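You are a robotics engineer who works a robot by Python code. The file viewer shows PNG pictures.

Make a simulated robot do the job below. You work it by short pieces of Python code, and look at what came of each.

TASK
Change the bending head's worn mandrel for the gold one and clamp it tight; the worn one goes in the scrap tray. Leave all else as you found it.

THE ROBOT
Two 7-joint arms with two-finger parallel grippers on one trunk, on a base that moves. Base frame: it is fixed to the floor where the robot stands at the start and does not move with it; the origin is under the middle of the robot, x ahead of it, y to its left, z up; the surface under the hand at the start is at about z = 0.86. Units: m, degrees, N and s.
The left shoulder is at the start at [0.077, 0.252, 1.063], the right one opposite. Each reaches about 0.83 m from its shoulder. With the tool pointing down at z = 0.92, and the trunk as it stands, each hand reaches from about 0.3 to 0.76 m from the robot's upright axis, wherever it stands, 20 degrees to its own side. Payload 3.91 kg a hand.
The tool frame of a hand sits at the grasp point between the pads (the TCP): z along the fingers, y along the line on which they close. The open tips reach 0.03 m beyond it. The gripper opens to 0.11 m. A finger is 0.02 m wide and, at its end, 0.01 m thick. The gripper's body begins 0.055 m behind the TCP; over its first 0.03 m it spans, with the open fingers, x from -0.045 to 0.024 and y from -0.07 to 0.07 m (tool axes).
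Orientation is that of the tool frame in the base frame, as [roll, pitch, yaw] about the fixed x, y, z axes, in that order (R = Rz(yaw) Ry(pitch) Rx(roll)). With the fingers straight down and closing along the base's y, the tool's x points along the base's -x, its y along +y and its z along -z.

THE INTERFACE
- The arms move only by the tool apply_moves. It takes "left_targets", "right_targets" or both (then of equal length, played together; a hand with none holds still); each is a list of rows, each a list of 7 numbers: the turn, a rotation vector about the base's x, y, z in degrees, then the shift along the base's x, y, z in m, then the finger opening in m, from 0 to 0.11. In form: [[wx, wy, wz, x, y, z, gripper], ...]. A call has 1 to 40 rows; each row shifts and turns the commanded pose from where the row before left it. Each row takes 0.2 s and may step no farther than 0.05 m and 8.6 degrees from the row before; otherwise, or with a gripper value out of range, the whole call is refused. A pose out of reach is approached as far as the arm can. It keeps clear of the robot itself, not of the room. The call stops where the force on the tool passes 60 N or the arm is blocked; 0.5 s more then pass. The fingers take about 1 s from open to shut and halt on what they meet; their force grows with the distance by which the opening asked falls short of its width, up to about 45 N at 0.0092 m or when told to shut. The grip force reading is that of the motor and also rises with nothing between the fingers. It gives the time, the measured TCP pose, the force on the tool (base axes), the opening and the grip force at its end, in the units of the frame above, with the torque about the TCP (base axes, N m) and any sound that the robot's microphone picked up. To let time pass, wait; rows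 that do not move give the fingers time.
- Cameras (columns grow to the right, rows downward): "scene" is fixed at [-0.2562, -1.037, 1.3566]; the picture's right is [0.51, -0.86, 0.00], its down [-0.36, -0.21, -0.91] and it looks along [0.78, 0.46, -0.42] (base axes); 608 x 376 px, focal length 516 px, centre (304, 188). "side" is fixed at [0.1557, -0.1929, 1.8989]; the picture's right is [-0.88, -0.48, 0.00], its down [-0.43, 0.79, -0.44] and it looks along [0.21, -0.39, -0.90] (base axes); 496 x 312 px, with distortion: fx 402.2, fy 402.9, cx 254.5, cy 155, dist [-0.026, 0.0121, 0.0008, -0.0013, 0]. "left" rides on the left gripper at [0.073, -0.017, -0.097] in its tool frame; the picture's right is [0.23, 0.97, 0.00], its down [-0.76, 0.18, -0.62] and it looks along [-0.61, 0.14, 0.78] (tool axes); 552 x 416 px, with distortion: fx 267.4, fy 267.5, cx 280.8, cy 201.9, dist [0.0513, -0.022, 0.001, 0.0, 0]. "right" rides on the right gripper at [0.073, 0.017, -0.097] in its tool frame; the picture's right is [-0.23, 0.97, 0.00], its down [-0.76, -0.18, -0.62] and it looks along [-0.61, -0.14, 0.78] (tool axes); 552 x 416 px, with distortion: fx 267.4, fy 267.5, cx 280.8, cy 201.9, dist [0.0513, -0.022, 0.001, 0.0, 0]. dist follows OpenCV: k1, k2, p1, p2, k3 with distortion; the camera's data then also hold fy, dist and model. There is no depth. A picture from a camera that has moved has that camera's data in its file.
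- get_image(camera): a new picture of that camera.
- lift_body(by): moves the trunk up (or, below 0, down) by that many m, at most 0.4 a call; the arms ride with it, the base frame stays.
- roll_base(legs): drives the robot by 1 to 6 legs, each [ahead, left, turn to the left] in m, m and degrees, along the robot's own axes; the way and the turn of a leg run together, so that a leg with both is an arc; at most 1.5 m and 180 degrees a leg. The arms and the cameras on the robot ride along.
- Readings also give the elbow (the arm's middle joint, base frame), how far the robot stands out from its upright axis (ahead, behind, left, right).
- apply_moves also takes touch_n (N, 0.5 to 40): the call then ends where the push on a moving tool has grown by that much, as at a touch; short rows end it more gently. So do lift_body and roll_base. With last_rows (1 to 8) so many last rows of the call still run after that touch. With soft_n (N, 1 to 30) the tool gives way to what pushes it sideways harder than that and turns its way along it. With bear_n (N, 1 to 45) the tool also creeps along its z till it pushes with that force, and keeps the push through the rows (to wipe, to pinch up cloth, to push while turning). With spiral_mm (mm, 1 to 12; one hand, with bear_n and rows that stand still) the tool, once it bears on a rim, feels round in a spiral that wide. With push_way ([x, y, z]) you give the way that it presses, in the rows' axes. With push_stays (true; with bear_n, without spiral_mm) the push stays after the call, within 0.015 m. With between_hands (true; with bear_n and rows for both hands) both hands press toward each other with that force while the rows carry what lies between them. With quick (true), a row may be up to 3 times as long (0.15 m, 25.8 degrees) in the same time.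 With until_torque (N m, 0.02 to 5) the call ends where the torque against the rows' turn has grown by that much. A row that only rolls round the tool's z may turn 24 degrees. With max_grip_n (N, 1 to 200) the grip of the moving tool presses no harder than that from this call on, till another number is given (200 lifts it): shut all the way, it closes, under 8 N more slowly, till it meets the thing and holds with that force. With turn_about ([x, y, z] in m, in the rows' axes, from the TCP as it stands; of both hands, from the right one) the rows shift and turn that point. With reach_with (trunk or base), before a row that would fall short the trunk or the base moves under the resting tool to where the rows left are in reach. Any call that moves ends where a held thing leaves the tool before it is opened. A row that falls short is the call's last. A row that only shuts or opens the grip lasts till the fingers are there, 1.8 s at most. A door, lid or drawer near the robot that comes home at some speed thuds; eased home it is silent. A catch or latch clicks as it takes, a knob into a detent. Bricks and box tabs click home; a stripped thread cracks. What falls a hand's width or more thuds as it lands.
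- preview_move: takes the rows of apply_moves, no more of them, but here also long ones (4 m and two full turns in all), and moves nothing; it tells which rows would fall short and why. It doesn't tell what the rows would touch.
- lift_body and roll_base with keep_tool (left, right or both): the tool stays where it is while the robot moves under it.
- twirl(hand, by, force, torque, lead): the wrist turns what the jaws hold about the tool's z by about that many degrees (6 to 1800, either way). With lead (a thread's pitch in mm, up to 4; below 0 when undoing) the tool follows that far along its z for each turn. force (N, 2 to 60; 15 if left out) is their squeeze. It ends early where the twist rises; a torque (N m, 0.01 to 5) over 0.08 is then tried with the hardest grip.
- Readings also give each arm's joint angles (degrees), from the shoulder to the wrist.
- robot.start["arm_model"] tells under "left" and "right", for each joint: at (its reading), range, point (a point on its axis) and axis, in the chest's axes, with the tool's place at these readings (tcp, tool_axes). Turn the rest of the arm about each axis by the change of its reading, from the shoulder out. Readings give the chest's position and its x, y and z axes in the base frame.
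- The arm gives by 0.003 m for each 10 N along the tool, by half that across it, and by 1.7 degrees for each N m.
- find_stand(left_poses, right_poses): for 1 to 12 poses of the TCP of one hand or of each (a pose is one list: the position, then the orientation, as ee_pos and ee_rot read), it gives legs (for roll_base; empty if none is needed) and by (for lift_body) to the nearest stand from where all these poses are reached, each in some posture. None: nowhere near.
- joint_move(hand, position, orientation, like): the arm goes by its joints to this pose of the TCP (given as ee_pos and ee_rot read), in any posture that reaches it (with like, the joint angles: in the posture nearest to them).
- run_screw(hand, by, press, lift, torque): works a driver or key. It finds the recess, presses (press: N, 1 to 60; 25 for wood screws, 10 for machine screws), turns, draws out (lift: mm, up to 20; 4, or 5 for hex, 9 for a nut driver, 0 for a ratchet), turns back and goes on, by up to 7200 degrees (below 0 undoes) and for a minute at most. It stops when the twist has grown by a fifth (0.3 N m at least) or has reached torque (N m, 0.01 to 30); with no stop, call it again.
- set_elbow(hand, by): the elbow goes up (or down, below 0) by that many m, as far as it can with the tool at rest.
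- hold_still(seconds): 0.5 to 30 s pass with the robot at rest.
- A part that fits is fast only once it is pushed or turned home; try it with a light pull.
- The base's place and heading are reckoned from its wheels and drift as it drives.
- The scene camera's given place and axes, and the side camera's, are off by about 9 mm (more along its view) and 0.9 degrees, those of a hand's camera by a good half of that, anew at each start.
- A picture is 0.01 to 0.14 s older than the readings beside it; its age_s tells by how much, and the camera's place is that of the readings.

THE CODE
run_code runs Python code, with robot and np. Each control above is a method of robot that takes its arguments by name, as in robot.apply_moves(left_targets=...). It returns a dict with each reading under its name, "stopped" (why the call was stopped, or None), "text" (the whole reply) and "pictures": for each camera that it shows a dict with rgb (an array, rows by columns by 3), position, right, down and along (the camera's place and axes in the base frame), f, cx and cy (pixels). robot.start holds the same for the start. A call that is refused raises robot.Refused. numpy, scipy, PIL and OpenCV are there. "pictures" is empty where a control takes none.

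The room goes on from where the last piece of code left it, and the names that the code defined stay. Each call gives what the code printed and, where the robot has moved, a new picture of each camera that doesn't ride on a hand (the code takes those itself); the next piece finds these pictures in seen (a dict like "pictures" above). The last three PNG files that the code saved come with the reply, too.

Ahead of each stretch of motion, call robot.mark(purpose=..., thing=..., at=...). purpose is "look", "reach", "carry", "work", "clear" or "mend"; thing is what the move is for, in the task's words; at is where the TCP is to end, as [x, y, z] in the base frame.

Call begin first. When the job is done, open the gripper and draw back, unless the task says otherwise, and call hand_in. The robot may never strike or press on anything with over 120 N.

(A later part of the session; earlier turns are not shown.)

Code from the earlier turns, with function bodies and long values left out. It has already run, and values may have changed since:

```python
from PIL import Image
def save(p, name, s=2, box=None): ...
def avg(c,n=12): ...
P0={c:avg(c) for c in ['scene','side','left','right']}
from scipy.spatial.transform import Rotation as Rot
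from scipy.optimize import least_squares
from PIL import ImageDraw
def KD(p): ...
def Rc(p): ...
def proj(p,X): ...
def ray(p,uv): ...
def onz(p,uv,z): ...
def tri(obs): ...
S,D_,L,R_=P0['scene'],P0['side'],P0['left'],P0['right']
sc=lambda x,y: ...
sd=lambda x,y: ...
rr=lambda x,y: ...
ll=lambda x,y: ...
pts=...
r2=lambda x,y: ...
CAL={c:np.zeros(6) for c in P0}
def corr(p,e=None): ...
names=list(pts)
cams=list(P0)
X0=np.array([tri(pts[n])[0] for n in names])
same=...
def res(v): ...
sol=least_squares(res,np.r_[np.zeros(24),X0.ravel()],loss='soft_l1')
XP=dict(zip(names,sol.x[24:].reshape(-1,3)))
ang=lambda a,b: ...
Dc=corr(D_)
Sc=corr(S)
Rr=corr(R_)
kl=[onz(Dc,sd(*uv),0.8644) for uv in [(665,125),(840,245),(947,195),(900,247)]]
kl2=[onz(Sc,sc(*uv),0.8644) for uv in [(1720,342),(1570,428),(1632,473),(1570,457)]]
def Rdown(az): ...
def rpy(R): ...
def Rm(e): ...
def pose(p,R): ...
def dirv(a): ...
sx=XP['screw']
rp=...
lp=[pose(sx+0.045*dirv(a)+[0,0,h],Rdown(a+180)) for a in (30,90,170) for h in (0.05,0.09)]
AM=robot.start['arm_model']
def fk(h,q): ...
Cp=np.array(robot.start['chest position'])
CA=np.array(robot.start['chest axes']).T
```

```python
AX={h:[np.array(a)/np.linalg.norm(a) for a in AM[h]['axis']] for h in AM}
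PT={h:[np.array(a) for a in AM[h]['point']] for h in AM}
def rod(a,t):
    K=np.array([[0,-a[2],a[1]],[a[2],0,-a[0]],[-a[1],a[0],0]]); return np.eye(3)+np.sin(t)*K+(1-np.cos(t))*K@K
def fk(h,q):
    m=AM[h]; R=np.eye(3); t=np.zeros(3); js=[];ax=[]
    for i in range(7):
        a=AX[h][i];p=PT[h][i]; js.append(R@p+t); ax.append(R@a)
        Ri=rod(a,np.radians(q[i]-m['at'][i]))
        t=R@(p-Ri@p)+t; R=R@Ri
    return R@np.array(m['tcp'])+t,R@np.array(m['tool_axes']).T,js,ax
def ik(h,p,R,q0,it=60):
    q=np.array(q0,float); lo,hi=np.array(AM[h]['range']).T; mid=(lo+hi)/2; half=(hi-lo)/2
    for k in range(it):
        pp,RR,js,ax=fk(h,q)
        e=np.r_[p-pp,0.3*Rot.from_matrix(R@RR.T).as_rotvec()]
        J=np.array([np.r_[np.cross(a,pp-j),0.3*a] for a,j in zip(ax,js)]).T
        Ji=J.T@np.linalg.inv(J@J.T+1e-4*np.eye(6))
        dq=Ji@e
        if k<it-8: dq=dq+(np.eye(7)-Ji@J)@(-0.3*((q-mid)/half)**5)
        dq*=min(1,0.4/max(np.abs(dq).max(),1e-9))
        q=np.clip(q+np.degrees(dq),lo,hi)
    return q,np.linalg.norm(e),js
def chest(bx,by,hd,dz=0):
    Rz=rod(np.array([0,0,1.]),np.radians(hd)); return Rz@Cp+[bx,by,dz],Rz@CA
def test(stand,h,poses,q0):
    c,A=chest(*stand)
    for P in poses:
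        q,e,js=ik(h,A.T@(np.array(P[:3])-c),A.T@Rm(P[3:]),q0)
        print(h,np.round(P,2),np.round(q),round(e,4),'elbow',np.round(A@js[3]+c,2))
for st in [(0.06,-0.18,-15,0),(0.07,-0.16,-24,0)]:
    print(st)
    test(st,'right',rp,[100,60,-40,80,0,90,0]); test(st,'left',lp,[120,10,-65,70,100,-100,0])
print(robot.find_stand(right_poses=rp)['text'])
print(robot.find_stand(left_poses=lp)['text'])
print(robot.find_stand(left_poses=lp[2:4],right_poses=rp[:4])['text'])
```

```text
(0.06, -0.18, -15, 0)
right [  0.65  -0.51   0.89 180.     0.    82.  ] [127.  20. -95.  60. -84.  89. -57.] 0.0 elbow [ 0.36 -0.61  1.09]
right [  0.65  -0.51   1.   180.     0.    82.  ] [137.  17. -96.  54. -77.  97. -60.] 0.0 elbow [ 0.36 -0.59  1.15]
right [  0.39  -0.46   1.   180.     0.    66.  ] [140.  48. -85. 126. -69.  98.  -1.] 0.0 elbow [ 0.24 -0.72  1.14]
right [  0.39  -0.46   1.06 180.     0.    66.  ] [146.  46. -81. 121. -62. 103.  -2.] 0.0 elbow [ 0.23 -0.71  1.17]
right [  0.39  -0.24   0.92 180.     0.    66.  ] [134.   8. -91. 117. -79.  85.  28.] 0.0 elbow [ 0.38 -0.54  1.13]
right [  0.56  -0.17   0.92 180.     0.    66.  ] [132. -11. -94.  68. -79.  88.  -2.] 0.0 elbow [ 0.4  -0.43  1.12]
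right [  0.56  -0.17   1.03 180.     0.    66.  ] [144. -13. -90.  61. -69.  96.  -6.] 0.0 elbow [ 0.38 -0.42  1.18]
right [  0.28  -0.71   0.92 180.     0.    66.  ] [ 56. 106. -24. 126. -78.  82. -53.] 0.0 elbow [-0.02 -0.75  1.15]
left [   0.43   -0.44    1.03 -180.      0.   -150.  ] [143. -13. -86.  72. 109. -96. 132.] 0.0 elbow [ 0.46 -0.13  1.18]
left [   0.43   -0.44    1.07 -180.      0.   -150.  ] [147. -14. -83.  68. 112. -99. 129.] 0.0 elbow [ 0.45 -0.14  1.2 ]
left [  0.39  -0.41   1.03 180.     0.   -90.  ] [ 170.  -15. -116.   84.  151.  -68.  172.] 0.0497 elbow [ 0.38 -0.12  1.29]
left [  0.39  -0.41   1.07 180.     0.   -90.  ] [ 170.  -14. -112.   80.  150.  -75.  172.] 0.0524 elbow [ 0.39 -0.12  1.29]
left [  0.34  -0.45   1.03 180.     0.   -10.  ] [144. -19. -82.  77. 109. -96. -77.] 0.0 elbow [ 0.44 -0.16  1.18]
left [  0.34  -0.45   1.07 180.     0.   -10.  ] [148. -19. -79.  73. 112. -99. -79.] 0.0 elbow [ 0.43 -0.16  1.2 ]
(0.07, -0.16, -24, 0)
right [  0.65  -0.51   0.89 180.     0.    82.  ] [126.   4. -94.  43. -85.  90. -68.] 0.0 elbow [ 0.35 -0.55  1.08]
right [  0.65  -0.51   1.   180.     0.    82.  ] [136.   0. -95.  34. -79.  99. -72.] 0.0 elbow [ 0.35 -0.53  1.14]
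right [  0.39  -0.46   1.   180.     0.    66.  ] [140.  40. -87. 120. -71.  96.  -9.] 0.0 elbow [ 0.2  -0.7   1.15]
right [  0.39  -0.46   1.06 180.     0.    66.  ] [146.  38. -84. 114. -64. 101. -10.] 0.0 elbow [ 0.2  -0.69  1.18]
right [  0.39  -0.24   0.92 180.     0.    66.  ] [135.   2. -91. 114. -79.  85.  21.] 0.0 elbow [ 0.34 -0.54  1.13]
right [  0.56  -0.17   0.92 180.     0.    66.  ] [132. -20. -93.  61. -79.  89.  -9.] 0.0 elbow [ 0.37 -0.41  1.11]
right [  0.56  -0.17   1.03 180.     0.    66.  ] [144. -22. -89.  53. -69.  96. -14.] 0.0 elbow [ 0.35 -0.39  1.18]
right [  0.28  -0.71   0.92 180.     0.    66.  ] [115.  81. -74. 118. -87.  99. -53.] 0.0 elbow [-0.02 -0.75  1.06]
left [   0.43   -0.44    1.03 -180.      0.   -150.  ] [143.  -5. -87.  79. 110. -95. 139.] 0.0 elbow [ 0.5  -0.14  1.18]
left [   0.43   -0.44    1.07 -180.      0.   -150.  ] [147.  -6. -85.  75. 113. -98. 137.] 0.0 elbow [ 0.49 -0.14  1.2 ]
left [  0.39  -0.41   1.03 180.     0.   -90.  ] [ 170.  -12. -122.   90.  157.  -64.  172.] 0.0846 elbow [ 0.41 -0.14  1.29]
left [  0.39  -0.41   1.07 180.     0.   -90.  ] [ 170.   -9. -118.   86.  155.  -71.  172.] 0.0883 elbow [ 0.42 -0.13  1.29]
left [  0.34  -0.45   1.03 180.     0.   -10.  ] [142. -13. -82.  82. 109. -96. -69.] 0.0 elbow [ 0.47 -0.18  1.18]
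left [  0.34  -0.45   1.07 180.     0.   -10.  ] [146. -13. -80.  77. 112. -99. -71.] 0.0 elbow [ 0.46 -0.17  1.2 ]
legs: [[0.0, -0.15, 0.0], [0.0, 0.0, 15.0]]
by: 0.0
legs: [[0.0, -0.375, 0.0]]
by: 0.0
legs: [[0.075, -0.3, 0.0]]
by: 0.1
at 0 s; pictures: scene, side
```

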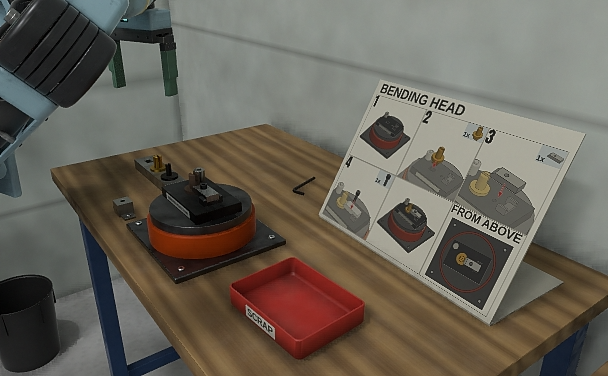

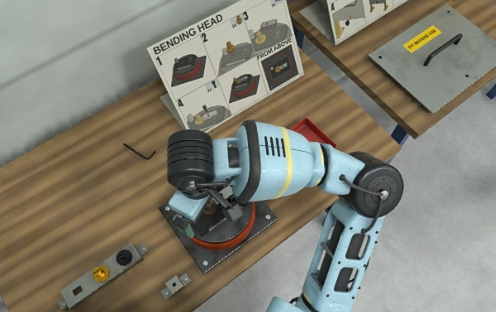

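```python
lp=[pose(sx+0.045*dirv(a)+[0,0,0.055],Rdown(a+180)) for a in (110,200,290,380)]
rq=[rp[0],rp[2],rp[5],rp[7]]
out=[]
for hd in (-18,-12,-6,0):
  for n in (0.12,0.15):
    for by in (-0.18,-0.22,-0.26,-0.30):
        bx=(n+0.4056*by)/0.914
        c,A=chest(bx,by,hd); row=[]
        for P in rq:
            q,e,js=ik('right',A.T@(np.array(P[:3])-c),A.T@Rm(P[3:]),[130,30,-90,80,-80,90,-20],25); row+=[round(q[1]),round(q[3])] if e<.002 else [-99,-99]
        for P,r0 in zip(lp,(-140,-50,40,130)):
            q,e,js=ik('left',A.T@(np.array(P[:3])-c),A.T@Rm(P[3:]),[140,0,-85,75,110,-95,r0],25); row+=[round(q[1])] if e<.002 else [-99]
        print(hd,n,round(bx,3),by,row)
```

```text
-18 0.12 0.051 -0.18 [12, 50, 43, 122, -17, 60, 88, 123, -8, -19, -23, -10]
-18 0.12 0.034 -0.22 [4, 41, 35, 118, -99, -99, 83, 126, 0, -11, -14, -2]
-18 0.12 0.016 -0.26 [-8, 24, 27, 113, -99, -99, 77, 128, 7, -3, -6, 5]
-18 0.12 -0.002 -0.3 [-99, -99, 20, 108, -99, -99, 70, 130, 15, 4, 2, 12]
-18 0.15 0.084 -0.18 [19, 65, 46, 128, -13, 71, 95, 127, -10, -21, -99, -11]
-18 0.15 0.066 -0.22 [12, 58, 38, 125, -23, 57, 89, 131, -2, -13, -15, -3]
-18 0.15 0.049 -0.26 [4, 50, 30, 120, -99, -99, 82, 134, 5, -5, -7, 4]
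-18 0.15 0.031 -0.3 [-5, 37, 22, 115, -99, -99, 75, 135, 13, 2, 1, 12]
-12 0.12 0.051 -0.18 [24, 62, 51, 127, -8, 70, 100, 126, -15, -99, -99, -18]
-12 0.12 0.034 -0.22 [17, 56, 43, 124, -17, 56, 94, 130, -7, -18, -22, -10]
-12 0.12 0.016 -0.26 [9, 47, 35, 119, -99, -99, 88, 133, 0, -10, -14, -3]
-12 0.12 -0.002 -0.3 [-1, 33, 28, 114, -99, -99, 80, 134, 8, -3, -6, 4]
-12 0.15 0.084 -0.18 [30, 74, 54, 134, -5, 80, 107, 130, -16, -99, -99, -19]
-12 0.15 0.066 -0.22 [24, 69, 46, 130, -13, 67, 101, 135, -9, -19, -23, -11]
-12 0.15 0.049 -0.26 [16, 63, 37, 126, -99, -99, 94, 138, -1, -12, -14, -3]
-12 0.15 0.031 -0.3 [8, 54, 29, 120, -99, -99, 86, 140, 6, -4, -7, 4]
-6 0.12 0.051 -0.18 [36, 72, 60, 133, 1, 79, 113, 129, -22, -99, -99, -99]
-6 0.12 0.034 -0.22 [29, 67, 52, 129, -7, 66, 107, 133, -14, -99, -99, -18]
-6 0.12 0.016 -0.26 [22, 60, 43, 125, -17, 50, 100, 137, -7, -17, -22, -11]
-6 0.12 -0.002 -0.3 [14, 51, 35, 119, -99, -99, 91, 139, 1, -10, -14, -4]
-6 0.15 0.084 -0.18 [41, 83, 63, 139, 3, 87, 120, 132, -23, -99, -99, -99]
-6 0.15 0.066 -0.22 [35, 79, 54, 135, -5, 76, 115, 137, -15, -99, -99, -18]
-6 0.15 0.049 -0.26 [28, 73, 45, 131, -13, 62, 107, 141, -8, -18, -22, -11]
-6 0.15 0.031 -0.3 [20, 66, 37, 126, -99, -99, 98, 144, 0, -11, -14, -3]
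0 0.12 0.051 -0.18 [47, 81, 69, 137, 10, 87, 125, 131, -99, -99, -99, -99]
0 0.12 0.034 -0.22 [40, 77, 60, 134, 2, 75, 120, 136, -21, -99, -99, -99]
0 0.12 0.016 -0.26 [33, 71, 52, 130, -7, 62, 113, 139, -13, -99, -99, -19]
0 0.12 -0.002 -0.3 [26, 64, 43, 125, -18, 42, 104, 142, -6, -16, -22, -12]
0 0.15 0.084 -0.18 [52, 90, 72, 143, 12, 94, 132, 134, -99, -99, -99, -99]
0 0.15 0.066 -0.22 [45, 87, 62, 140, 4, 84, 128, 139, -21, -99, -99, -99]
0 0.15 0.049 -0.26 [38, 82, 53, 136, -4, 72, 121, 144, -14, -99, -99, -18]
0 0.15 0.031 -0.3 [31, 75, 44, 131, -13, 56, -99, -99, -7, -17, -21, -11]
at 0 s; pictures: none, as the robot has not moved
```

```python
from scipy.spatial.transform import Slerp
ST=dict(robot.start)
def cur(h): return np.array(ST[h+'_ee_pos']),Rm(ST[h+'_ee_rot'])
def upd(r,show=True):
    for k,v in r.items():
        if k!='pictures': ST[k]=v
    if show: print(r['text'])
    return r
def prev(h,seq,stand=None,g=0.03):
    p,R=cur(h); rows=[]
    for P,Q in seq:
        P=np.array(P,float)
        if stand is not None:
            Z=rod(np.array([0,0,1.]),np.radians(stand[2])); P=Z.T@(P-[stand[0],stand[1],0]); Q=Z.T@Q
        rows.append([*map(float,Rot.from_matrix(Q@R.T).as_rotvec(degrees=True)),*map(float,P-p),g]); p,R=P,Q
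    return robot.preview_move(**{h+'_targets':rows})['text']
def handover(c,az,tilt):
    l=dirv(az); rt=dirv(az-90); s=np.sin(np.radians(tilt))*rt+np.cos(np.radians(tilt))*np.array([0,0,-1.]); n=np.cross(s,l)
    RB=np.array([-s,np.cross(-n,-s),-n]).T; RA=np.array([-l,np.cross(s,-l),s]).T
    return (c+0.025*s+0.026*n,RB),(c+0.045*l-0.02*s,RA),(l,s,n)
HB,HA,(l_,s_,n_)=handover(np.array([0.48,-0.32,1.07]),-15,40)
up=np.array([0,0,1.])
seqR=[([0.65,-0.507,1.0],Rdown(84)),([0.65,-0.507,0.893],Rdown(84)),([0.63,-0.5,1.0],Rdown(84)),HB,(HB[0]+0.15*n_,HB[1]),([0.388,-0.46,1.08],Rdown(66)),([0.388,-0.46,1.0],Rdown(66)),([0.388,-0.46,1.07],Rdown(66)),([0.39,-0.235,1.05],Rdown(66)),([0.39,-0.235,0.92],Rdown(66)),([0.39,-0.235,1.05],Rdown(66)),([0.4,-0.425,1.06],Rdown(66)),([0.29,-0.7,1.02],Rdown(66)),([0.29,-0.7,0.92],Rdown(66)),([0.29,-0.7,1.05],Rdown(66)),([0.53,-0.25,1.04],Rdown(66)),([0.56,-0.17,0.98],Rdown(66)),([0.56,-0.17,0.925],Rdown(66))]
seqL=[(HA[0]-0.06*s_,HA[1]),HA]+[(sx+0.045*dirv(a)+[0,0,h],Rdown(a+180)) for a,h in ((220,0.12),(110,0.09),(110,0.05),(140,.05),(170,.05),(200,.05),(230,.05))]
for st in [(0.06,-0.21,-15),(0.055,-0.225,-15)]:
    print(st); print(prev('right',seqR,st)); print(prev('left',seqL,st))
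```

```text
(0.06, -0.21, -15)
right hand would fall short: row 1, 2, 3, 4, 9, 10, 11, 12, 16, 17, 18 (row 1: joint 2 at its end (1 is at the shoulder); short by 0.113 m and 22.0 degrees; no clear posture reaches the last pose from here; it does with the base 0.1 m ahead and 0.0 to the left and the trunk moved by 0.15; it does with the tool turned by [24.0, 18.0, 0.0] degrees about the base axes; with reach_with the robot looks for a place from which the rows are in reach)
left hand would fall short: row 3, 4, 7, 8, 9 (row 3: the arm would meet the robot's body; short by 0.048 m and 26.0 degrees; no clear posture reaches the last pose from here; it does with the base -0.071 m ahead and -0.071 to the left; it does with the tool turned by [-28.0, -10.0, 0.0] degrees about the base axes; with reach_with the robot looks for a place from which the rows are in reach)
(0.055, -0.225, -15)
right hand would fall short: row 1, 2, 3, 4, 9, 10, 11, 12, 16, 17, 18 (row 1: joint 2 at its end (1 is at the shoulder); short by 0.126 m and 24.0 degrees; no clear posture reaches the last pose from here; it does with the base 0.071 m ahead and 0.071 to the left and the trunk moved by 0.15; with reach_with the robot looks for a place from which the rows are in reach)
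left hand would fall short: row 3, 4, 7, 8, 9 (row 3: the arm would meet the robot's body; short by 0.032 m and 17.0 degrees; the last pose is in reach with the trunk moved by 0.15 m; with reach_with the robot looks for a place from which the rows are in reach)
at 0 s; pictures: scene, side
```

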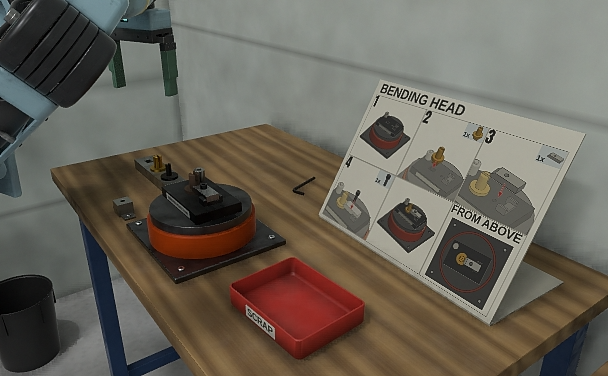

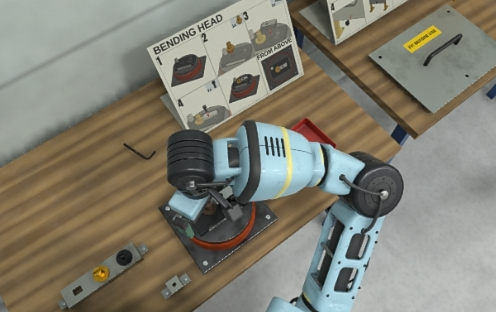

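```python
def mkrows(h,seq,stand=None,g=0.03):
    p,R=cur(h); rows=[]
    for P,Q in seq:
        P=np.array(P,float)
        if stand is not None:
            Z=rod(np.array([0,0,1.]),np.radians(stand[2])); P=Z.T@(P-[stand[0],stand[1],stand[3] if len(stand)>3 else 0]); Q=Z.T@Q
        rows.append([*map(float,Rot.from_matrix(Q@R.T).as_rotvec(degrees=True)),*map(float,P-p),g]); p,R=P,Q
    return rows
seqL=[(HA[0]-0.06*s_,HA[1]),HA]+[(sx+0.045*dirv(a)+[0,0,h],Rdown(a+180)) for a,h in ((260,0.12),(110,0.09),(110,0.05),(140,.05),(170,.05),(200,.05),(230,.05))]
seqL[2]=(np.array([0.42,-0.33,1.09]),seqL[2][1])
for st in [(0.06,-0.21,-15,0),(0.06,-0.21,-15,0.1),(0.055,-0.225,-15,0),(0.045,-0.25,-15,0)]:
    a=mkrows('left',seqL,st); b=[[0,0,0,-0.1,-0.28,0,0.11]]+[[0,0,0,0,0,0,0.11]]*(len(a)-1)
    print(st,robot.preview_move(left_targets=a,right_targets=b)['text'])
# right-hand reach, mirrored onto the left arm
M=np.diag([1,-1,1.])
for st in [(0.06,-0.21,-15,0),(0.06,-0.21,-15,0.1),(0.055,-0.225,-15,0)]:
    Z=rod(up,np.radians(st[2]))
    sq=[]
    for P,Q in seqR:
        Qm=M@Z.T@Q@M@np.diag([-1,-1,1.]); sq.append((M@Z.T@(np.array(P)-[st[0],st[1],st[3]]),Qm))
    a=mkrows('left',sq); b=[[0,0,0,-0.1,-0.28,0,0.11]]+[[0,0,0,0,0,0,0.11]]*(len(a)-1)
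    print('mirror',st,robot.preview_move(left_targets=a,right_targets=b)['text'])
```

```text
(0.06, -0.21, -15, 0) left hand would fall short: row 7, 8, 9 (row 7: the arm would meet the robot's body; short by 0.02 m and 25.0 degrees; no clear posture reaches the last pose from here; it does with the base -0.071 m ahead and -0.071 to the left; it does with the tool turned by [-28.0, -10.0, 0.0] degrees about the base axes; with reach_with the robot looks for a place from which the rows are in reach)
right hand would fall short: row 1, 2, 3, 4, 5, 6, 7, 8, 9 (row 1: joint 6, 7 at its end (1 is at the shoulder); short by 0.126 m and 0.0 degrees; another posture of the arm reaches the last pose; with reach_with the robot looks for a place from which the rows are in reach)
(0.06, -0.21, -15, 0.1) left hand would fall short: row 8, 9 (row 8: the arm would meet the robot's body; short by 0.023 m and 29.0 degrees; no clear posture reaches the last pose from here; it does with the base -0.071 m ahead and -0.071 to the left; it does with the tool turned by [-14.0, -5.0, 0.0] degrees about the base axes; with reach_with the robot looks for a place from which the rows are in reach)
right hand would fall short: row 1, 2, 3, 4, 5, 6, 7, 8, 9 (row 1: joint 6, 7 at its end (1 is at the shoulder); short by 0.126 m and 0.0 degrees; another posture of the arm reaches the last pose; with reach_with the robot looks for a place from which the rows are in reach)
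(0.055, -0.225, -15, 0) left hand would fall short: row 7, 8, 9 (row 7: the arm would meet the robot's body; short by 0.004 m and 6.0 degrees; the last pose is in reach with the trunk moved by 0.15 m; with reach_with the robot looks for a place from which the rows are in reach)
right hand would fall short: row 1, 2, 3, 4, 5, 6, 7, 8, 9 (row 1: joint 6, 7 at its end (1 is at the shoulder); short by 0.126 m and 0.0 degrees; another posture of the arm reaches the last pose; with reach_with the robot looks for a place from which the rows are in reach)
(0.045, -0.25, -15, 0) left hand would fall short: row 9 (row 9: the arm would meet the robot's body; short by 0.012 m and 15.0 degrees; the last pose is in reach with the trunk moved by 0.05 m; with reach_with the robot looks for a place from which the rows are in reach)
right hand would fall short: row 1, 2, 3, 4, 5, 6, 7, 8, 9 (row 1: joint 6, 7 at its end (1 is at the shoulder); short by 0.126 m and 0.0 degrees; another posture of the arm reaches the last pose; with reach_with the robot looks for a place from which the rows are in reach)
mirror (0.06, -0.21, -15, 0) left hand would fall short: row 9, 10, 11, 12, 17, 18 (row 9: the arm would meet the robot's body; short by 0.083 m and 0.0 degrees; no clear posture reaches the last pose from here; it does with the base -0.071 m ahead and -0.071 to the left; it does with the tool turned by [-9.0, -12.0, 0.0] degrees about the base axes; with reach_with the robot looks for a place from which the rows are in reach)
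right hand would fall short: row 1, 2, 3, 4, 5, 6, 7, 8, 9, 10, 11, 12, 13, 14, 15, 16, 17, 18 (row 1: joint 6, 7 at its end (1 is at the shoulder); short by 0.125 m and 0.0 degrees; another posture of the arm reaches the last pose; with reach_with the robot looks for a place from which the rows are in reach)
mirror (0.06, -0.21, -15, 0.1) left hand would fall short: row 17, 18 (row 17: the arm would meet the robot's body; short by 0.012 m and 0.0 degrees; no clear posture reaches the last pose from here; it does with the base 0.1 m ahead and 0.0 to the left; it does with the tool turned by [2.0, -15.0, 0.0] degrees about the base axes; with reach_with the robot looks for a place from which the rows are in reach)
right hand would fall short: row 1, 2, 3, 4, 5, 6, 7, 8, 9, 10, 11, 12, 13, 14, 15, 16, 17, 18 (row 1: joint 6, 7 at its end (1 is at the shoulder); short by 0.125 m and 0.0 degrees; another posture of the arm reaches the last pose; with reach_with the robot looks for a place from which the rows are in reach)
mirror (0.055, -0.225, -15, 0) left hand would fall short: row 9, 10, 11, 12, 17, 18 (row 9: the arm would meet the robot's body; short by 0.091 m and 0.0 degrees; no clear posture reaches the last pose from here; it does with the base -0.071 m ahead and -0.071 to the left; it does with the tool turned by [-9.0, -12.0, 0.0] degrees about the base axes; with reach_with the robot looks for a place from which the rows are in reach)
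right hand would fall short: row 1, 2, 3, 4, 5, 6, 7, 8, 9, 10, 11, 12, 13, 14, 15, 16, 17, 18 (row 1: joint 6, 7 at its end (1 is at the shoulder); short by 0.125 m and 0.0 degrees; another posture of the arm reaches the last pose; with reach_with the robot looks for a place from which the rows are in reach)
at 0 s; pictures: scene, side
```

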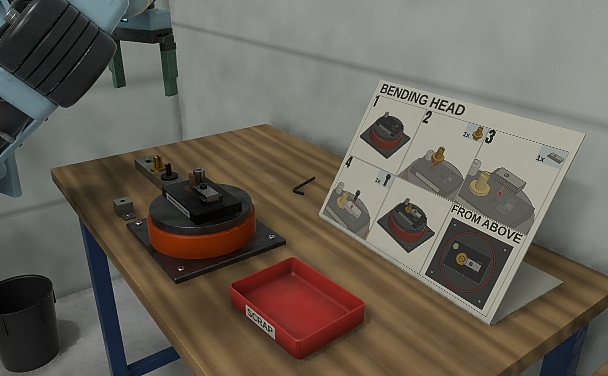

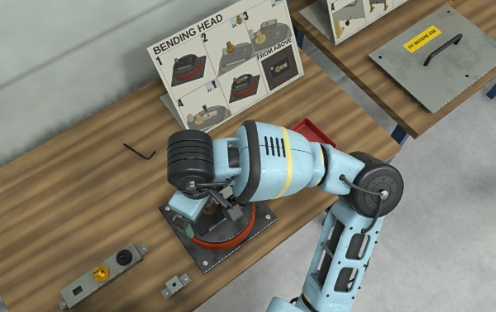

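```python
robot.mark(purpose="reach",thing="hex key",at=[0.65,-0.507,0.893])
upd(robot.lift_body(by=0.13))
def shot(c,n=8):
    p=avg(c,n); p['cam']=c
    if c in('left','right'): p['tcp'],p['R']=cur(c)
    return p
P1={c:shot(c) for c in ['left','right']}
save(P1['left'],'a.png',2);save(P1['right'],'b.png',2)
```

```text
clock: 2.2
left_ee_pos: [0.4332, -0.0147, 1.2223]
left_ee_rot: [180.0, 0.0, -179.9]
left_ft_force: [-0.1, -0.1, 0.7]
left_ft_torque: [0.0, 0.05, 0.0]
left_width: 0.1099
left_finger_force: 0.1
left_joint angles: [121.6, 5.5, -66.9, 83.9, 100.2, -115.0, 83.2]
left_elbow: [0.3674, 0.2602, 1.2768]
right_ee_pos: [0.3647, -0.3774, 1.3017]
right_ee_rot: [-180.0, -0.3, 180.0]
right_ft_force: [-0.5, -0.5, 0.0]
right_ft_torque: [0.0, 0.03, 0.02]
right_width: 0.1102
right_finger_force: 0.0
right_joint angles: [10.9, 125.9, 36.9, 101.7, -48.9, 103.5, -148.5]
right_elbow: [0.1012, -0.5105, 1.4006]
trunk travel left (down, up): [-0.456, 0.058]
robot x, y, heading: [0.0014, 0.0003, -0.0]
stands out: [0.481, 0.28, 0.326, 0.592]
chest position: [0.0269, 0.0002, 1.2034]
chest axes: [[0.9405, 0.0001, -0.3398], [-0.0001, 1.0, 0.0002], [0.3398, -0.0002, 0.9405]]
at 2 s; pictures: scene, side, a.png, b.png
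```

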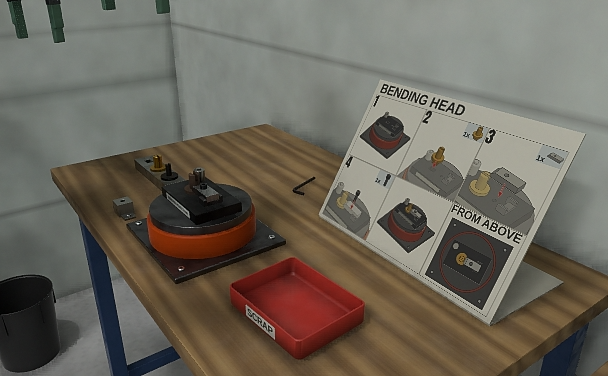

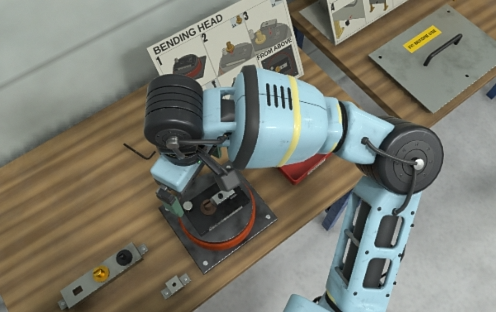

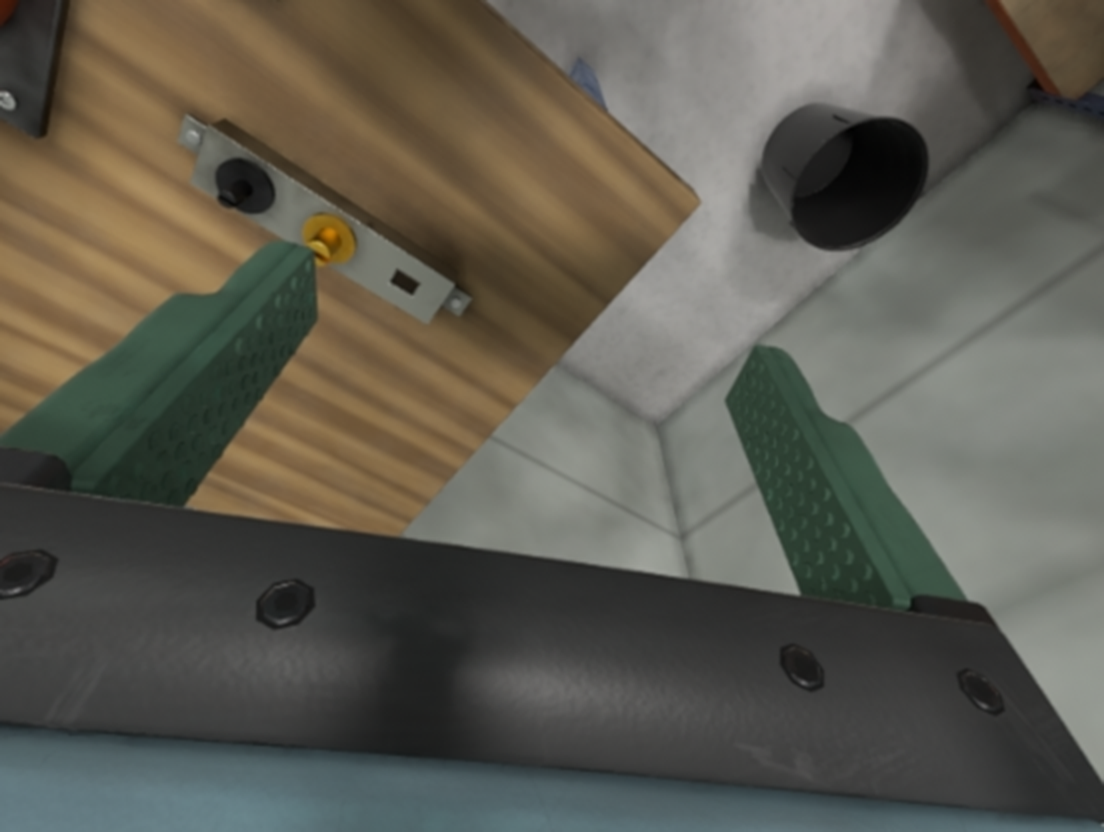

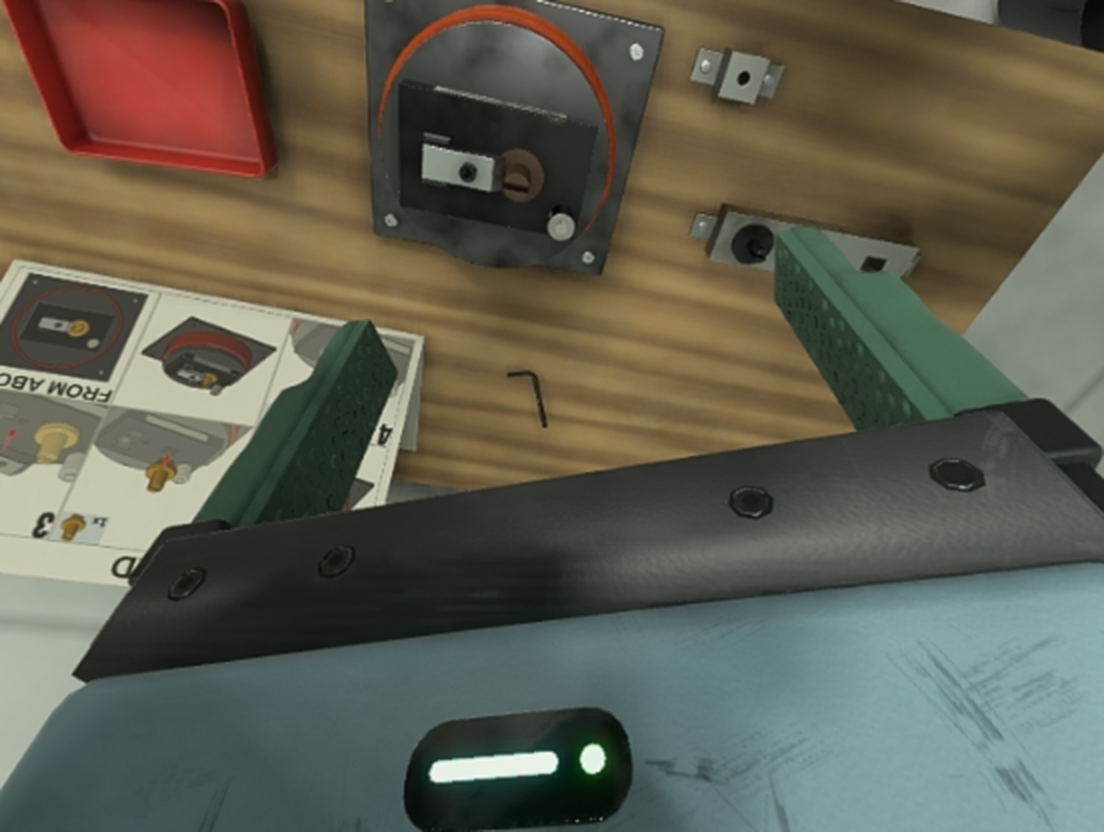

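```python
Cp=np.array(ST['chest position']);CA=np.array(ST['chest axes']).T
def tiltR(az,t):  # tool down, leaning about its closing axis; t>0: the hand leans back to its -x side
    return Rdown(az)@rod(np.array([0,1.,0]),np.radians(t))
def tcp_for(tip,R,d=0.03): return np.array(tip)-d*R[:,2]
HB,HA,(l_,s_,n_)=handover(np.array([0.50,-0.34,1.09]),-15,40)
seqL=[(HA[0]-0.06*s_,HA[1]),HA,(np.array([0.43,-0.35,1.1]),Rdown(260+180))]+[(sx+0.045*dirv(a)+[0,0,h],Rdown(a+180)) for a,h in ((110,0.09),(100,0.05),(140,.05),(170,.05),(200,.05),(230,.05),(260,.05),(300,.05))]
seqR=[([0.65,-0.507,1.0],Rdown(84)),([0.65,-0.507,0.893],Rdown(84)),([0.63,-0.5,1.0],Rdown(84)),HB,(HB[0]+0.15*n_,HB[1]),([0.388,-0.46,1.08],Rdown(66)),([0.388,-0.46,1.0],Rdown(66)),([0.388,-0.46,1.07],Rdown(66)),([0.39,-0.235,1.03],Rdown(66)),([0.39,-0.235,0.92],Rdown(66)),([0.39,-0.235,1.03],Rdown(66)),([0.4,-0.425,1.06],Rdown(66)),([0.29,-0.7,1.02],Rdown(66)),([0.29,-0.7,0.92],Rdown(66)),([0.29,-0.7,1.05],Rdown(66)),([0.53,-0.25,1.04],Rdown(66)),(tcp_for([0.56,-0.17,0.95],tiltR(66,20)),tiltR(66,20)),(tcp_for([0.56,-0.17,0.9],tiltR(66,20)),tiltR(66,20)),(tcp_for([0.56,-0.17,0.9],tiltR(66,10)),tiltR(66,10)),([0.56,-0.17,0.925],Rdown(66))]
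away=[0,0,-40,0.02,-0.22,0.03,0.11]
for hd,n,by in [(-15,.17,-0.21),(-15,.17,-0.24),(-12,.17,-0.24),(-12,.17,-0.27),(-8,.17,-0.27),(-20,.17,-0.19),(-15,.19,-0.23)]:
    st=((n+0.4056*by)/0.914,by,hd,0); print(np.round(st,3))
    a=mkrows('left',seqL,st); b=[away]+[[0,0,0,0,0,0,0.11]]*(len(a)-1)
    print('   L',robot.preview_move(left_targets=a,right_targets=b)['text'][:140])
    Z=rod(up,np.radians(st[2])); sq=[(M@Z.T@(np.array(P)-[st[0],st[1],0]),M@Z.T@Q@M@np.diag([-1,-1,1.])) for P,Q in seqR]
    a=mkrows('left',sq); b=[away]+[[0,0,0,0,0,0,0.11]]*(len(a)-1)
    print('   R',robot.preview_move(left_targets=a,right_targets=b)['text'][:140])
```

```text
[  0.093  -0.21  -15.      0.   ]
   L left hand would fall short: row 8, 9, 10, 11 (row 8: the arm would meet the robot's body; short by 0.011 m and 15.0 degrees; no clear postur
   R every row is in reach
[  0.079  -0.24  -15.      0.   ]
   L every row is in reach
   R left hand would fall short: row 20 (row 20: the arm would meet the robot's body; short by 0.004 m and 5.0 degrees; no clear posture reaches 
[  0.079  -0.24  -12.      0.   ]
   L left hand would fall short: row 9, 10, 11 (row 9: the arm would meet the robot's body; short by 0.014 m and 18.0 degrees; the last pose is i
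   R every row is in reach
[  0.066  -0.27  -12.      0.   ]
   L every row is in reach
   R left hand would fall short: row 20 (row 20: the arm would meet the robot's body; short by 0.006 m and 9.0 degrees; no clear posture reaches 
[ 0.066 -0.27  -8.     0.   ]
   L left hand would fall short: row 10, 11 (row 10: the arm would meet the robot's body; short by 0.022 m and 28.0 degrees; another posture of t
   R every row is in reach
[  0.102  -0.19  -20.      0.   ]
   L left hand would fall short: row 8, 9, 10, 11 (row 8: the arm would meet the robot's body; short by 0.003 m and 3.0 degrees; no clear posture
   R every row is in reach
[  0.106  -0.23  -15.      0.   ]
   L left hand would fall short: row 9, 10, 11 (row 9: the arm would meet the robot's body; short by 0.017 m and 23.0 degrees; another posture of
   R every row is in reach
at 2 s; pictures: scene, side
```

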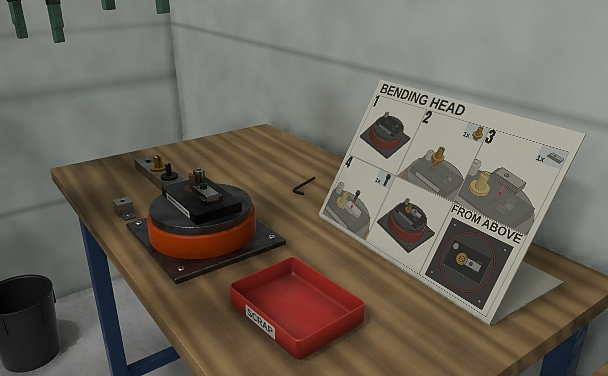

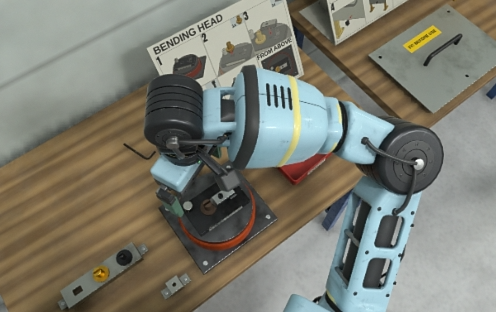

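```python
th=np.radians(-15); V=np.array([[np.sin(th),-(1-np.cos(th))],[1-np.cos(th),np.sin(th)]])/th
ab=np.linalg.solve(V,np.array([0.079,-0.24])-np.array(ST['robot x, y, heading'][:2])); print(ab)
upd(robot.roll_base(legs=[[float(ab[0]),float(ab[1]),-15]]))
P2={c:shot(c) for c in ['left','right']}
save(P2['left'],'a.png',2);save(P2['right'],'b.png',2)
```

```text
[ 0.1086 -0.2288]
clock: 5.4
left_ee_pos: [0.4913, -0.3694, 1.2225]
left_ee_rot: [-180.0, 0.1, 165.0]
left_ft_force: [-0.2, -1.0, -0.8]
left_ft_torque: [0.03, -0.04, -0.01]
left_width: 0.1099
left_finger_force: 0.0
left_joint angles: [121.7, 5.6, -66.8, 84.0, 100.2, -115.0, 83.2]
left_elbow: [0.501, -0.0935, 1.2776]
right_ee_pos: [0.333, -0.7028, 1.3022]
right_ee_rot: [180.0, 0.0, 165.1]
right_ft_force: [0.1, -0.2, 0.1]
right_ft_torque: [0.01, -0.03, 0.0]
right_width: 0.1102
right_finger_force: 0.1
right_joint angles: [10.9, 125.9, 36.9, 101.6, -48.8, 103.4, -148.5]
right_elbow: [0.0432, -0.7635, 1.403]
trunk travel left (down, up): [-0.455, 0.059]
robot x, y, heading: [0.0802, -0.2464, -15.1]
stands out: [0.48, 0.28, 0.327, 0.591]
chest position: [0.1048, -0.2512, 1.2046]
chest axes: [[0.9086, -0.2439, -0.3391], [0.2592, 0.9658, -0.0002], [0.3275, -0.0877, 0.9408]]
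at 5 s; pictures: scene, side, a.png, b.png
```

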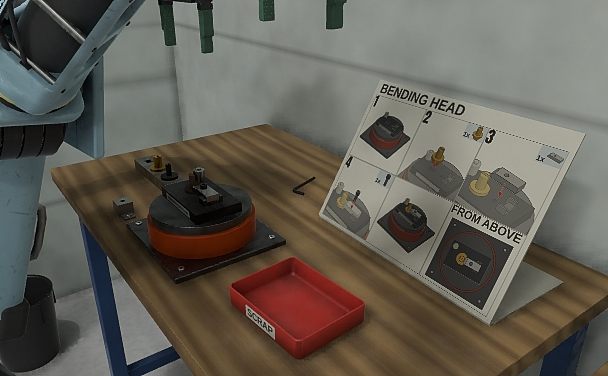

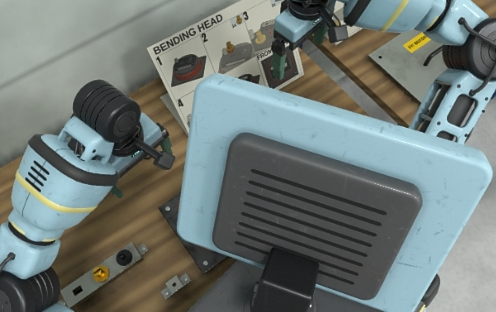

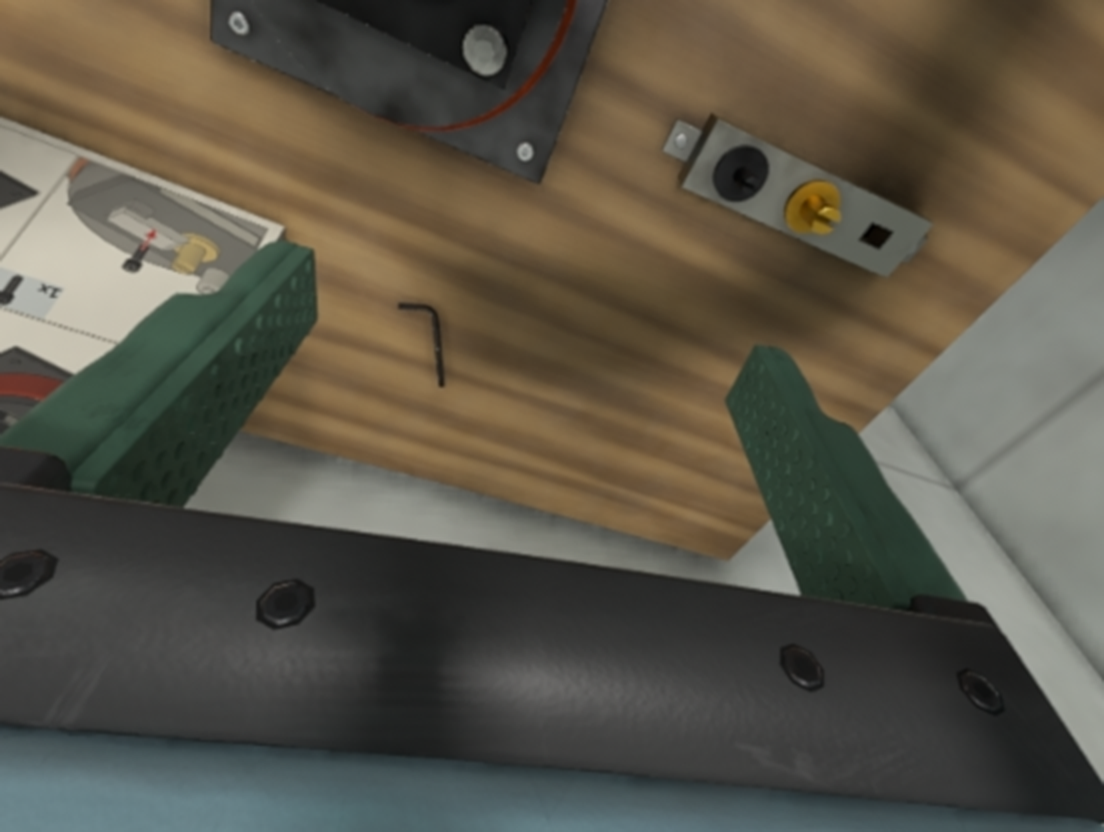

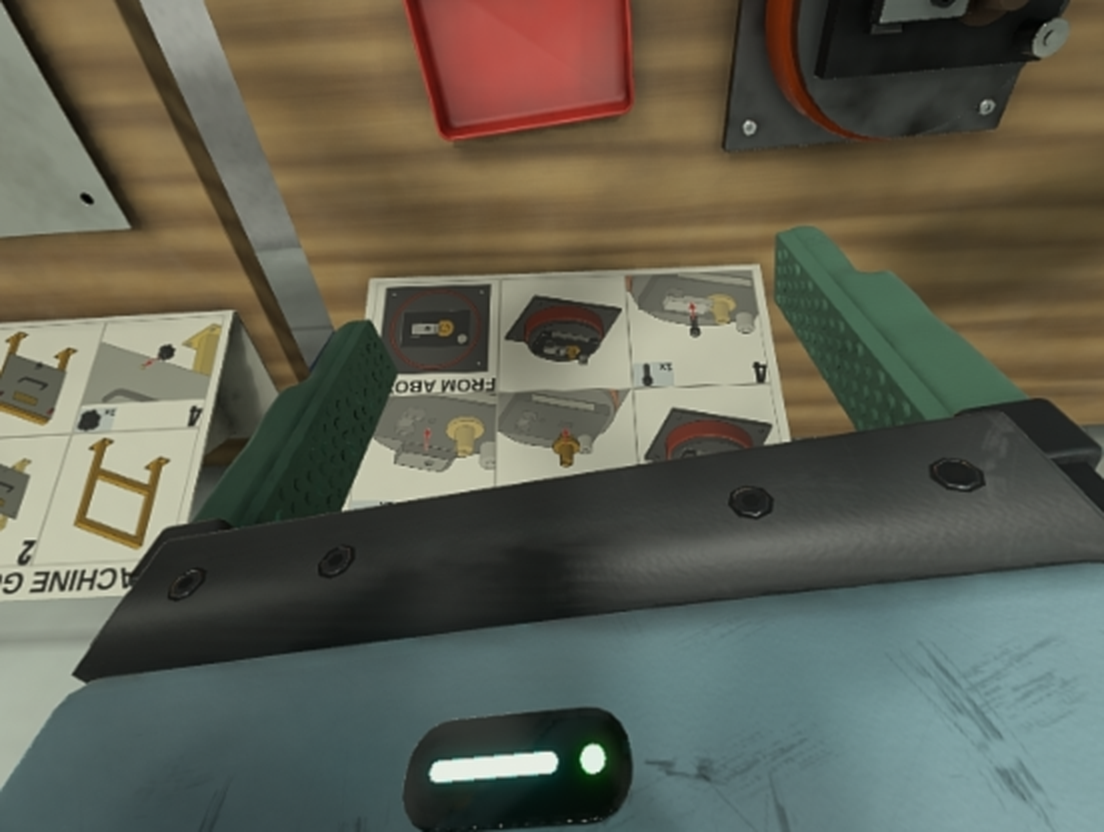

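```python
from scipy.ndimage import gaussian_filter1d
def overlay(p,d,name,s=2,box=None,cal=True):
    q=corr(p) if cal else p
    im=Image.fromarray(p['rgb']); box=box or (0,0,im.width,im.height)
    im=im.crop(box); im=im.resize((int(im.width*s),int(im.height*s)),Image.LANCZOS); dr=ImageDraw.Draw(im)
    for k,X in d.items():
        for u,v in np.atleast_2d(proj(q,X)):
            u=(u-box[0])*s;v=(v-box[1])*s
            if abs(u)<1e4 and abs(v)<1e4: dr.ellipse([u-2,v-2,u+2,v+2],fill=(0,255,255))
    im.save(name)
for c,lst in [('left',[('boltFR',(238,23)),('boltFL',(525,151)),('rackbR',(681,139)),('keyshort',(398,306)),('keylong',(441,386)),('rackFL',(888,277))]),('right',[('boltFR',(749,128)),('boltFL',(987,106)),('roller',(1052,37))])]:
    for n,uv in lst: print(c,n,1000*(onz(corr(P2[c]),np.array(uv)/2,XP[n][2])-XP[n]))
def path(h,wps,g=None,n=None,v=0.035,w=6.5,start=None,smooth=0.015,g0=None):
    """wps: list of (pos,R or None); rounded corners, eased speed"""
    p,R=start or cur(h); Ps=[p];Rs=[R]
    for P,Q in wps: Ps.append(np.array(P,float)); Rs.append(Q)
    Ps=np.array(Ps); d=np.r_[0,np.cumsum(np.linalg.norm(np.diff(Ps,axis=0),axis=1)+1e-6)]
    if Rs[-1] is None: Rs[-1]=[r for r in Rs if r is not None][-1]
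    idx=[i for i,r in enumerate(Rs) if r is not None]
    rv=np.array([Rot.from_matrix(Slerp(d[idx],Rot.from_matrix([Rs[i] for i in idx]))(x).as_matrix()).as_quat() for x in d])
    RR=Rot.from_quat(rv)
    cost=np.r_[0,np.cumsum([max((d[i+1]-d[i])/v,np.degrees((RR[i+1]*RR[i].inv()).magnitude())/w) for i in range(len(d)-1)])]
    N=600; s=np.linspace(0,cost[-1],N)
    X=np.array([np.interp(s,cost,Ps[:,k]) for k in range(3)]).T
    if len(wps)>1 and smooth>0:
        sig=min(smooth/v/cost[-1]*N,N/8)
        Xe=np.r_[2*X[0]-X[:0:-1],X,2*X[-1]-X[-2::-1]]; X=gaussian_filter1d(Xe,sig,axis=0)[N-1:2*N-1]
    n=n or int(np.clip(np.ceil(cost[-1]+2),2,40))
    sp=np.minimum(1,np.minimum(np.arange(n)+0.6,n-np.arange(n)-0.4)/2.2); f=np.r_[0,np.cumsum(sp)/sp.sum()]
    ss=np.clip(f*cost[-1],0,cost[-1])
    Pk=np.array([np.interp(ss,s,X[:,k]) for k in range(3)]).T; Rk=Slerp(cost,RR)(ss)
    g=GR[h] if g is None else g
    return [[*map(float,(Rk[i+1]*Rk[i].inv()).as_rotvec(degrees=True)),*map(float,Pk[i+1]-Pk[i]),float(g)] for i in range(n)]
GR={'left':0.11,'right':0.11}
def brief(r,hs=('left','right')):
    print('t',r.get('clock'),'stopped:',r['stopped'])
    for h in hs: print(h,*[f"{k}={r.get(h+'_'+k)}" for k in('ee_pos','ee_rot','ft_force','ft_torque','width','finger_force','joint angles')])
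    known=('clock','left_','right_','trunk','robot x','stands','chest')
    for ln in r['text'].split('\n'):
        if not ln.startswith(known) or 'mean' in ln: print('  >',ln)
def go(left=None,right=None,show=True,**kw):
    a={}
    if left is not None: a['left_targets']=left; GR['left']=left[-1][6]
    if right is not None: a['right_targets']=right; GR['right']=right[-1][6]
    r=upd(robot.apply_moves(**a,**kw),False)
    if show: brief(r,[k[:-8] for k in a])
    return r
def pv(left=None,right=None):
    a={}
    if left is not None: a['left_targets']=left
    if right is not None: a['right_targets']=right
    t=robot.preview_move(**a)['text']; print(t); return 'every row' in t
ra=path('right',[([0.645,-0.5,0.99],Rdown(84))],g=0.03); la=path('left',[(HA[0]-0.09*s_,HA[1])],g=0.03,n=len(ra))
pv(la,ra)
ra=path('right',[([0.33,-0.68,1.05],Rdown(120)),([0.5,-0.53,1.05],None),([0.645,-0.5,0.99],Rdown(84))],g=0.03); la=path('left',[(HA[0]-0.09*s_,HA[1])],g=0.03,n=len(ra))
pv(la,ra)
def W(): return np.array(ST['chest position']),np.array(ST['chest axes']).T
c,A=W()
q1,e,js=ik('right',A.T@(np.array([0.645,-0.5,1.0])-c),A.T@Rdown(84),[110,20,-90,60,-80,80,-60]); print(q1,e)
q0=np.array(ST['right_joint angles'])
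for f in np.linspace(0,1,11):
    p,R,js,_=fk('right',q0+(q1-q0)*f); print(round(f,1),A@p+c,(A@R)[:,2],A@js[3]+c)
```

```text
left boltFR [ 2.7892 -6.9205  0.    ]
left boltFL [ 2.4923 -6.5902  0.    ]
left rackbR [ 1.7831 -6.2522  0.    ]
left keyshort [ 3.1897 -6.9724  0.    ]
left keylong [ 2.18   -6.3287  0.    ]
left rackFL [ 2.6004 -5.3138  0.    ]
right boltFR [ 1.1947 -5.5425  0.    ]
right boltFL [ 1.0199 -4.7001  0.    ]
right roller [ 0.3849 -4.9564  0.    ]
right hand would fall short: row 12, 13, 14, 15, 16 (row 12: joint 2 at its end (1 is at the shoulder); short by 0.034 m and 5.0 degrees; another posture of the arm reaches the last pose; with reach_with the robot looks for a place from which the rows are in reach)
right hand would fall short: row 17, 18, 19, 20, 21 (row 17: joint 1, 2 at its end (1 is at the shoulder); short by 0.024 m and 2.0 degrees; another posture of the arm reaches the last pose; with reach_with the robot looks for a place from which the rows are in reach)
[112.595   12.9017 -97.3171  58.6509 -84.1951  85.69   -53.6675] 1.4318224432701924e-16
0.0 [ 0.3335 -0.7021  1.302 ] [ 0.0003  0.002  -1.    ] [ 0.0448 -0.7641  1.4014]
0.1 [ 0.3131 -0.7801  1.2754] [ 0.1197  0.1484 -0.9817] [ 0.0039 -0.7931  1.3479]
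0.2 [ 0.3038 -0.8347  1.2212] [ 0.2152  0.2895 -0.9327] [-0.0136 -0.8144  1.2838]
0.3 [ 0.3167 -0.8584  1.1506] [ 0.2685  0.4216 -0.8661] [-0.0052 -0.827   1.2181]
0.4 [ 0.3544 -0.8484  1.0791] [ 0.2688  0.5368 -0.7998] [ 0.0281 -0.8301  1.16  ]
0.5 [ 0.41   -0.8073  1.0204] [ 0.2155  0.6208 -0.7538] [ 0.0815 -0.8229  1.1176]
0.6 [ 0.4714 -0.7433  0.9818] [ 0.1213  0.654  -0.7467] [ 0.1475 -0.8048  1.0962]
0.7 [ 0.5277 -0.6686  0.9634] [ 0.0142  0.6157 -0.7878] [ 0.2169 -0.7756  1.0978]
0.8 [ 0.5736 -0.5966  0.9613] [-0.066   0.4911 -0.8686] [ 0.281  -0.7357  1.1207]
0.9 [ 0.6108 -0.5386  0.9727] [-0.0791  0.2792 -0.957 ] [ 0.3321 -0.6863  1.1604]
1.0 [ 0.645 -0.5    1.   ] [ 0. -0. -1.] [ 0.3654 -0.629   1.21  ]
at 5 s; pictures: scene, side
```

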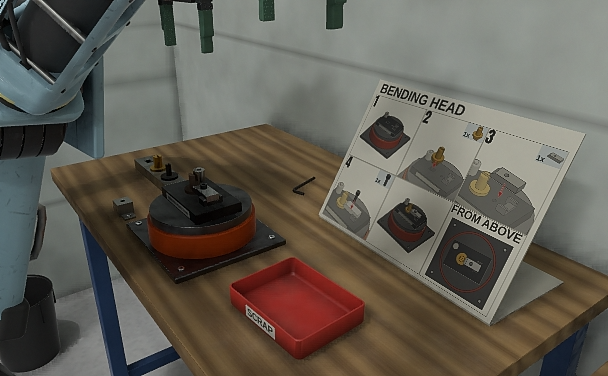

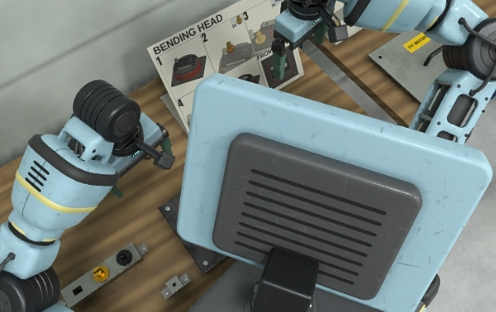

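```python
nv=dirv(-23.93); uv_=dirv(66.07)
def cardclear(X):
    n=X@nv; u=X@uv_; z=X[2]
    a=np.array([0.762,0.86]); b=np.array([0.915,1.13]); t=np.clip((np.array([n,z])-a)@(b-a)/((b-a)@(b-a)),0,1)
    du=max(0,u-(-0.305),-0.73-u)
    return np.hypot(np.linalg.norm([n,z]-(a+t*(b-a))),du)
HP=np.array([[0,.07,.03],[0,-.07,.03],[-.045,.07,-.055],[-.045,-.07,-.055],[.024,.07,-.055],[.024,-.07,-.055],[.095,.017,-.09]])
for tgt,az in [([0.50,-0.58,1.16],95),([0.52,-0.55,1.16],90),([0.46,-0.6,1.18],100)]:
    q1,e,js=ik('right',A.T@(np.array(tgt)-c),A.T@Rdown(az),[110,20,-90,60,-80,80,-60]); print(q1,e)
    for f in np.linspace(0,1,9):
        p,R,js,_=fk('right',q0+(q1-q0)*f); P=A@p+c; print(round(f,2),P,round(min(cardclear(P+A@R@x) for x in HP),3))
```

```text
[133.7044  40.8007 -97.1747  95.5962 -71.2362  96.7502 -55.2504] 2.6977978404445486e-16
0.0 [ 0.3335 -0.7021  1.302 ] 0.344
0.12 [ 0.2971 -0.7686  1.2793] 0.339
0.25 [ 0.2835 -0.8043  1.2333] 0.303
0.38 [ 0.3019 -0.8066  1.1821] 0.256
0.5 [ 0.3458 -0.7781  1.1438] 0.206
0.62 [ 0.3991 -0.7266  1.1267] 0.165
0.75 [ 0.4458 -0.6656  1.128 ] 0.146
0.88 [ 0.4788 -0.6116  1.1401] 0.145
1.0 [ 0.5  -0.58  1.16] 0.141
[133.443   35.0208 -97.6122  91.6283 -70.5759  95.5684 -48.7561] 3.736509593283505e-16
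0.0 [ 0.3335 -0.7021  1.302 ] 0.344
0.12 [ 0.2982 -0.771   1.2779] 0.336
0.25 [ 0.2875 -0.807   1.229 ] 0.296
0.38 [ 0.3109 -0.8068  1.1757] 0.244
0.5 [ 0.3606 -0.773   1.1374] 0.189
0.62 [ 0.418  -0.7142  1.1223] 0.148
0.75 [ 0.4663 -0.6454  1.126 ] 0.132
0.88 [ 0.4989 -0.5851  1.1394] 0.136
1.0 [ 0.52 -0.55  1.16] 0.139
[136.5418  47.4856 -95.5711 102.1846 -69.2893  99.9858 -59.3808] 2.441035963972089e-16
0.0 [ 0.3335 -0.7021  1.302 ] 0.344
0.12 [ 0.2945 -0.7635  1.2826] 0.345
0.25 [ 0.2768 -0.7963  1.2419] 0.317
0.38 [ 0.2889 -0.7994  1.1963] 0.278
0.5 [ 0.3253 -0.7751  1.1619] 0.236
0.62 [ 0.3715 -0.7307  1.1467] 0.199
0.75 [ 0.413  -0.6773  1.1486] 0.182
0.88 [ 0.4424 -0.6292  1.1609] 0.181
1.0 [ 0.46 -0.6   1.18] 0.178
at 5 s; pictures: none, as the robot has not moved
```

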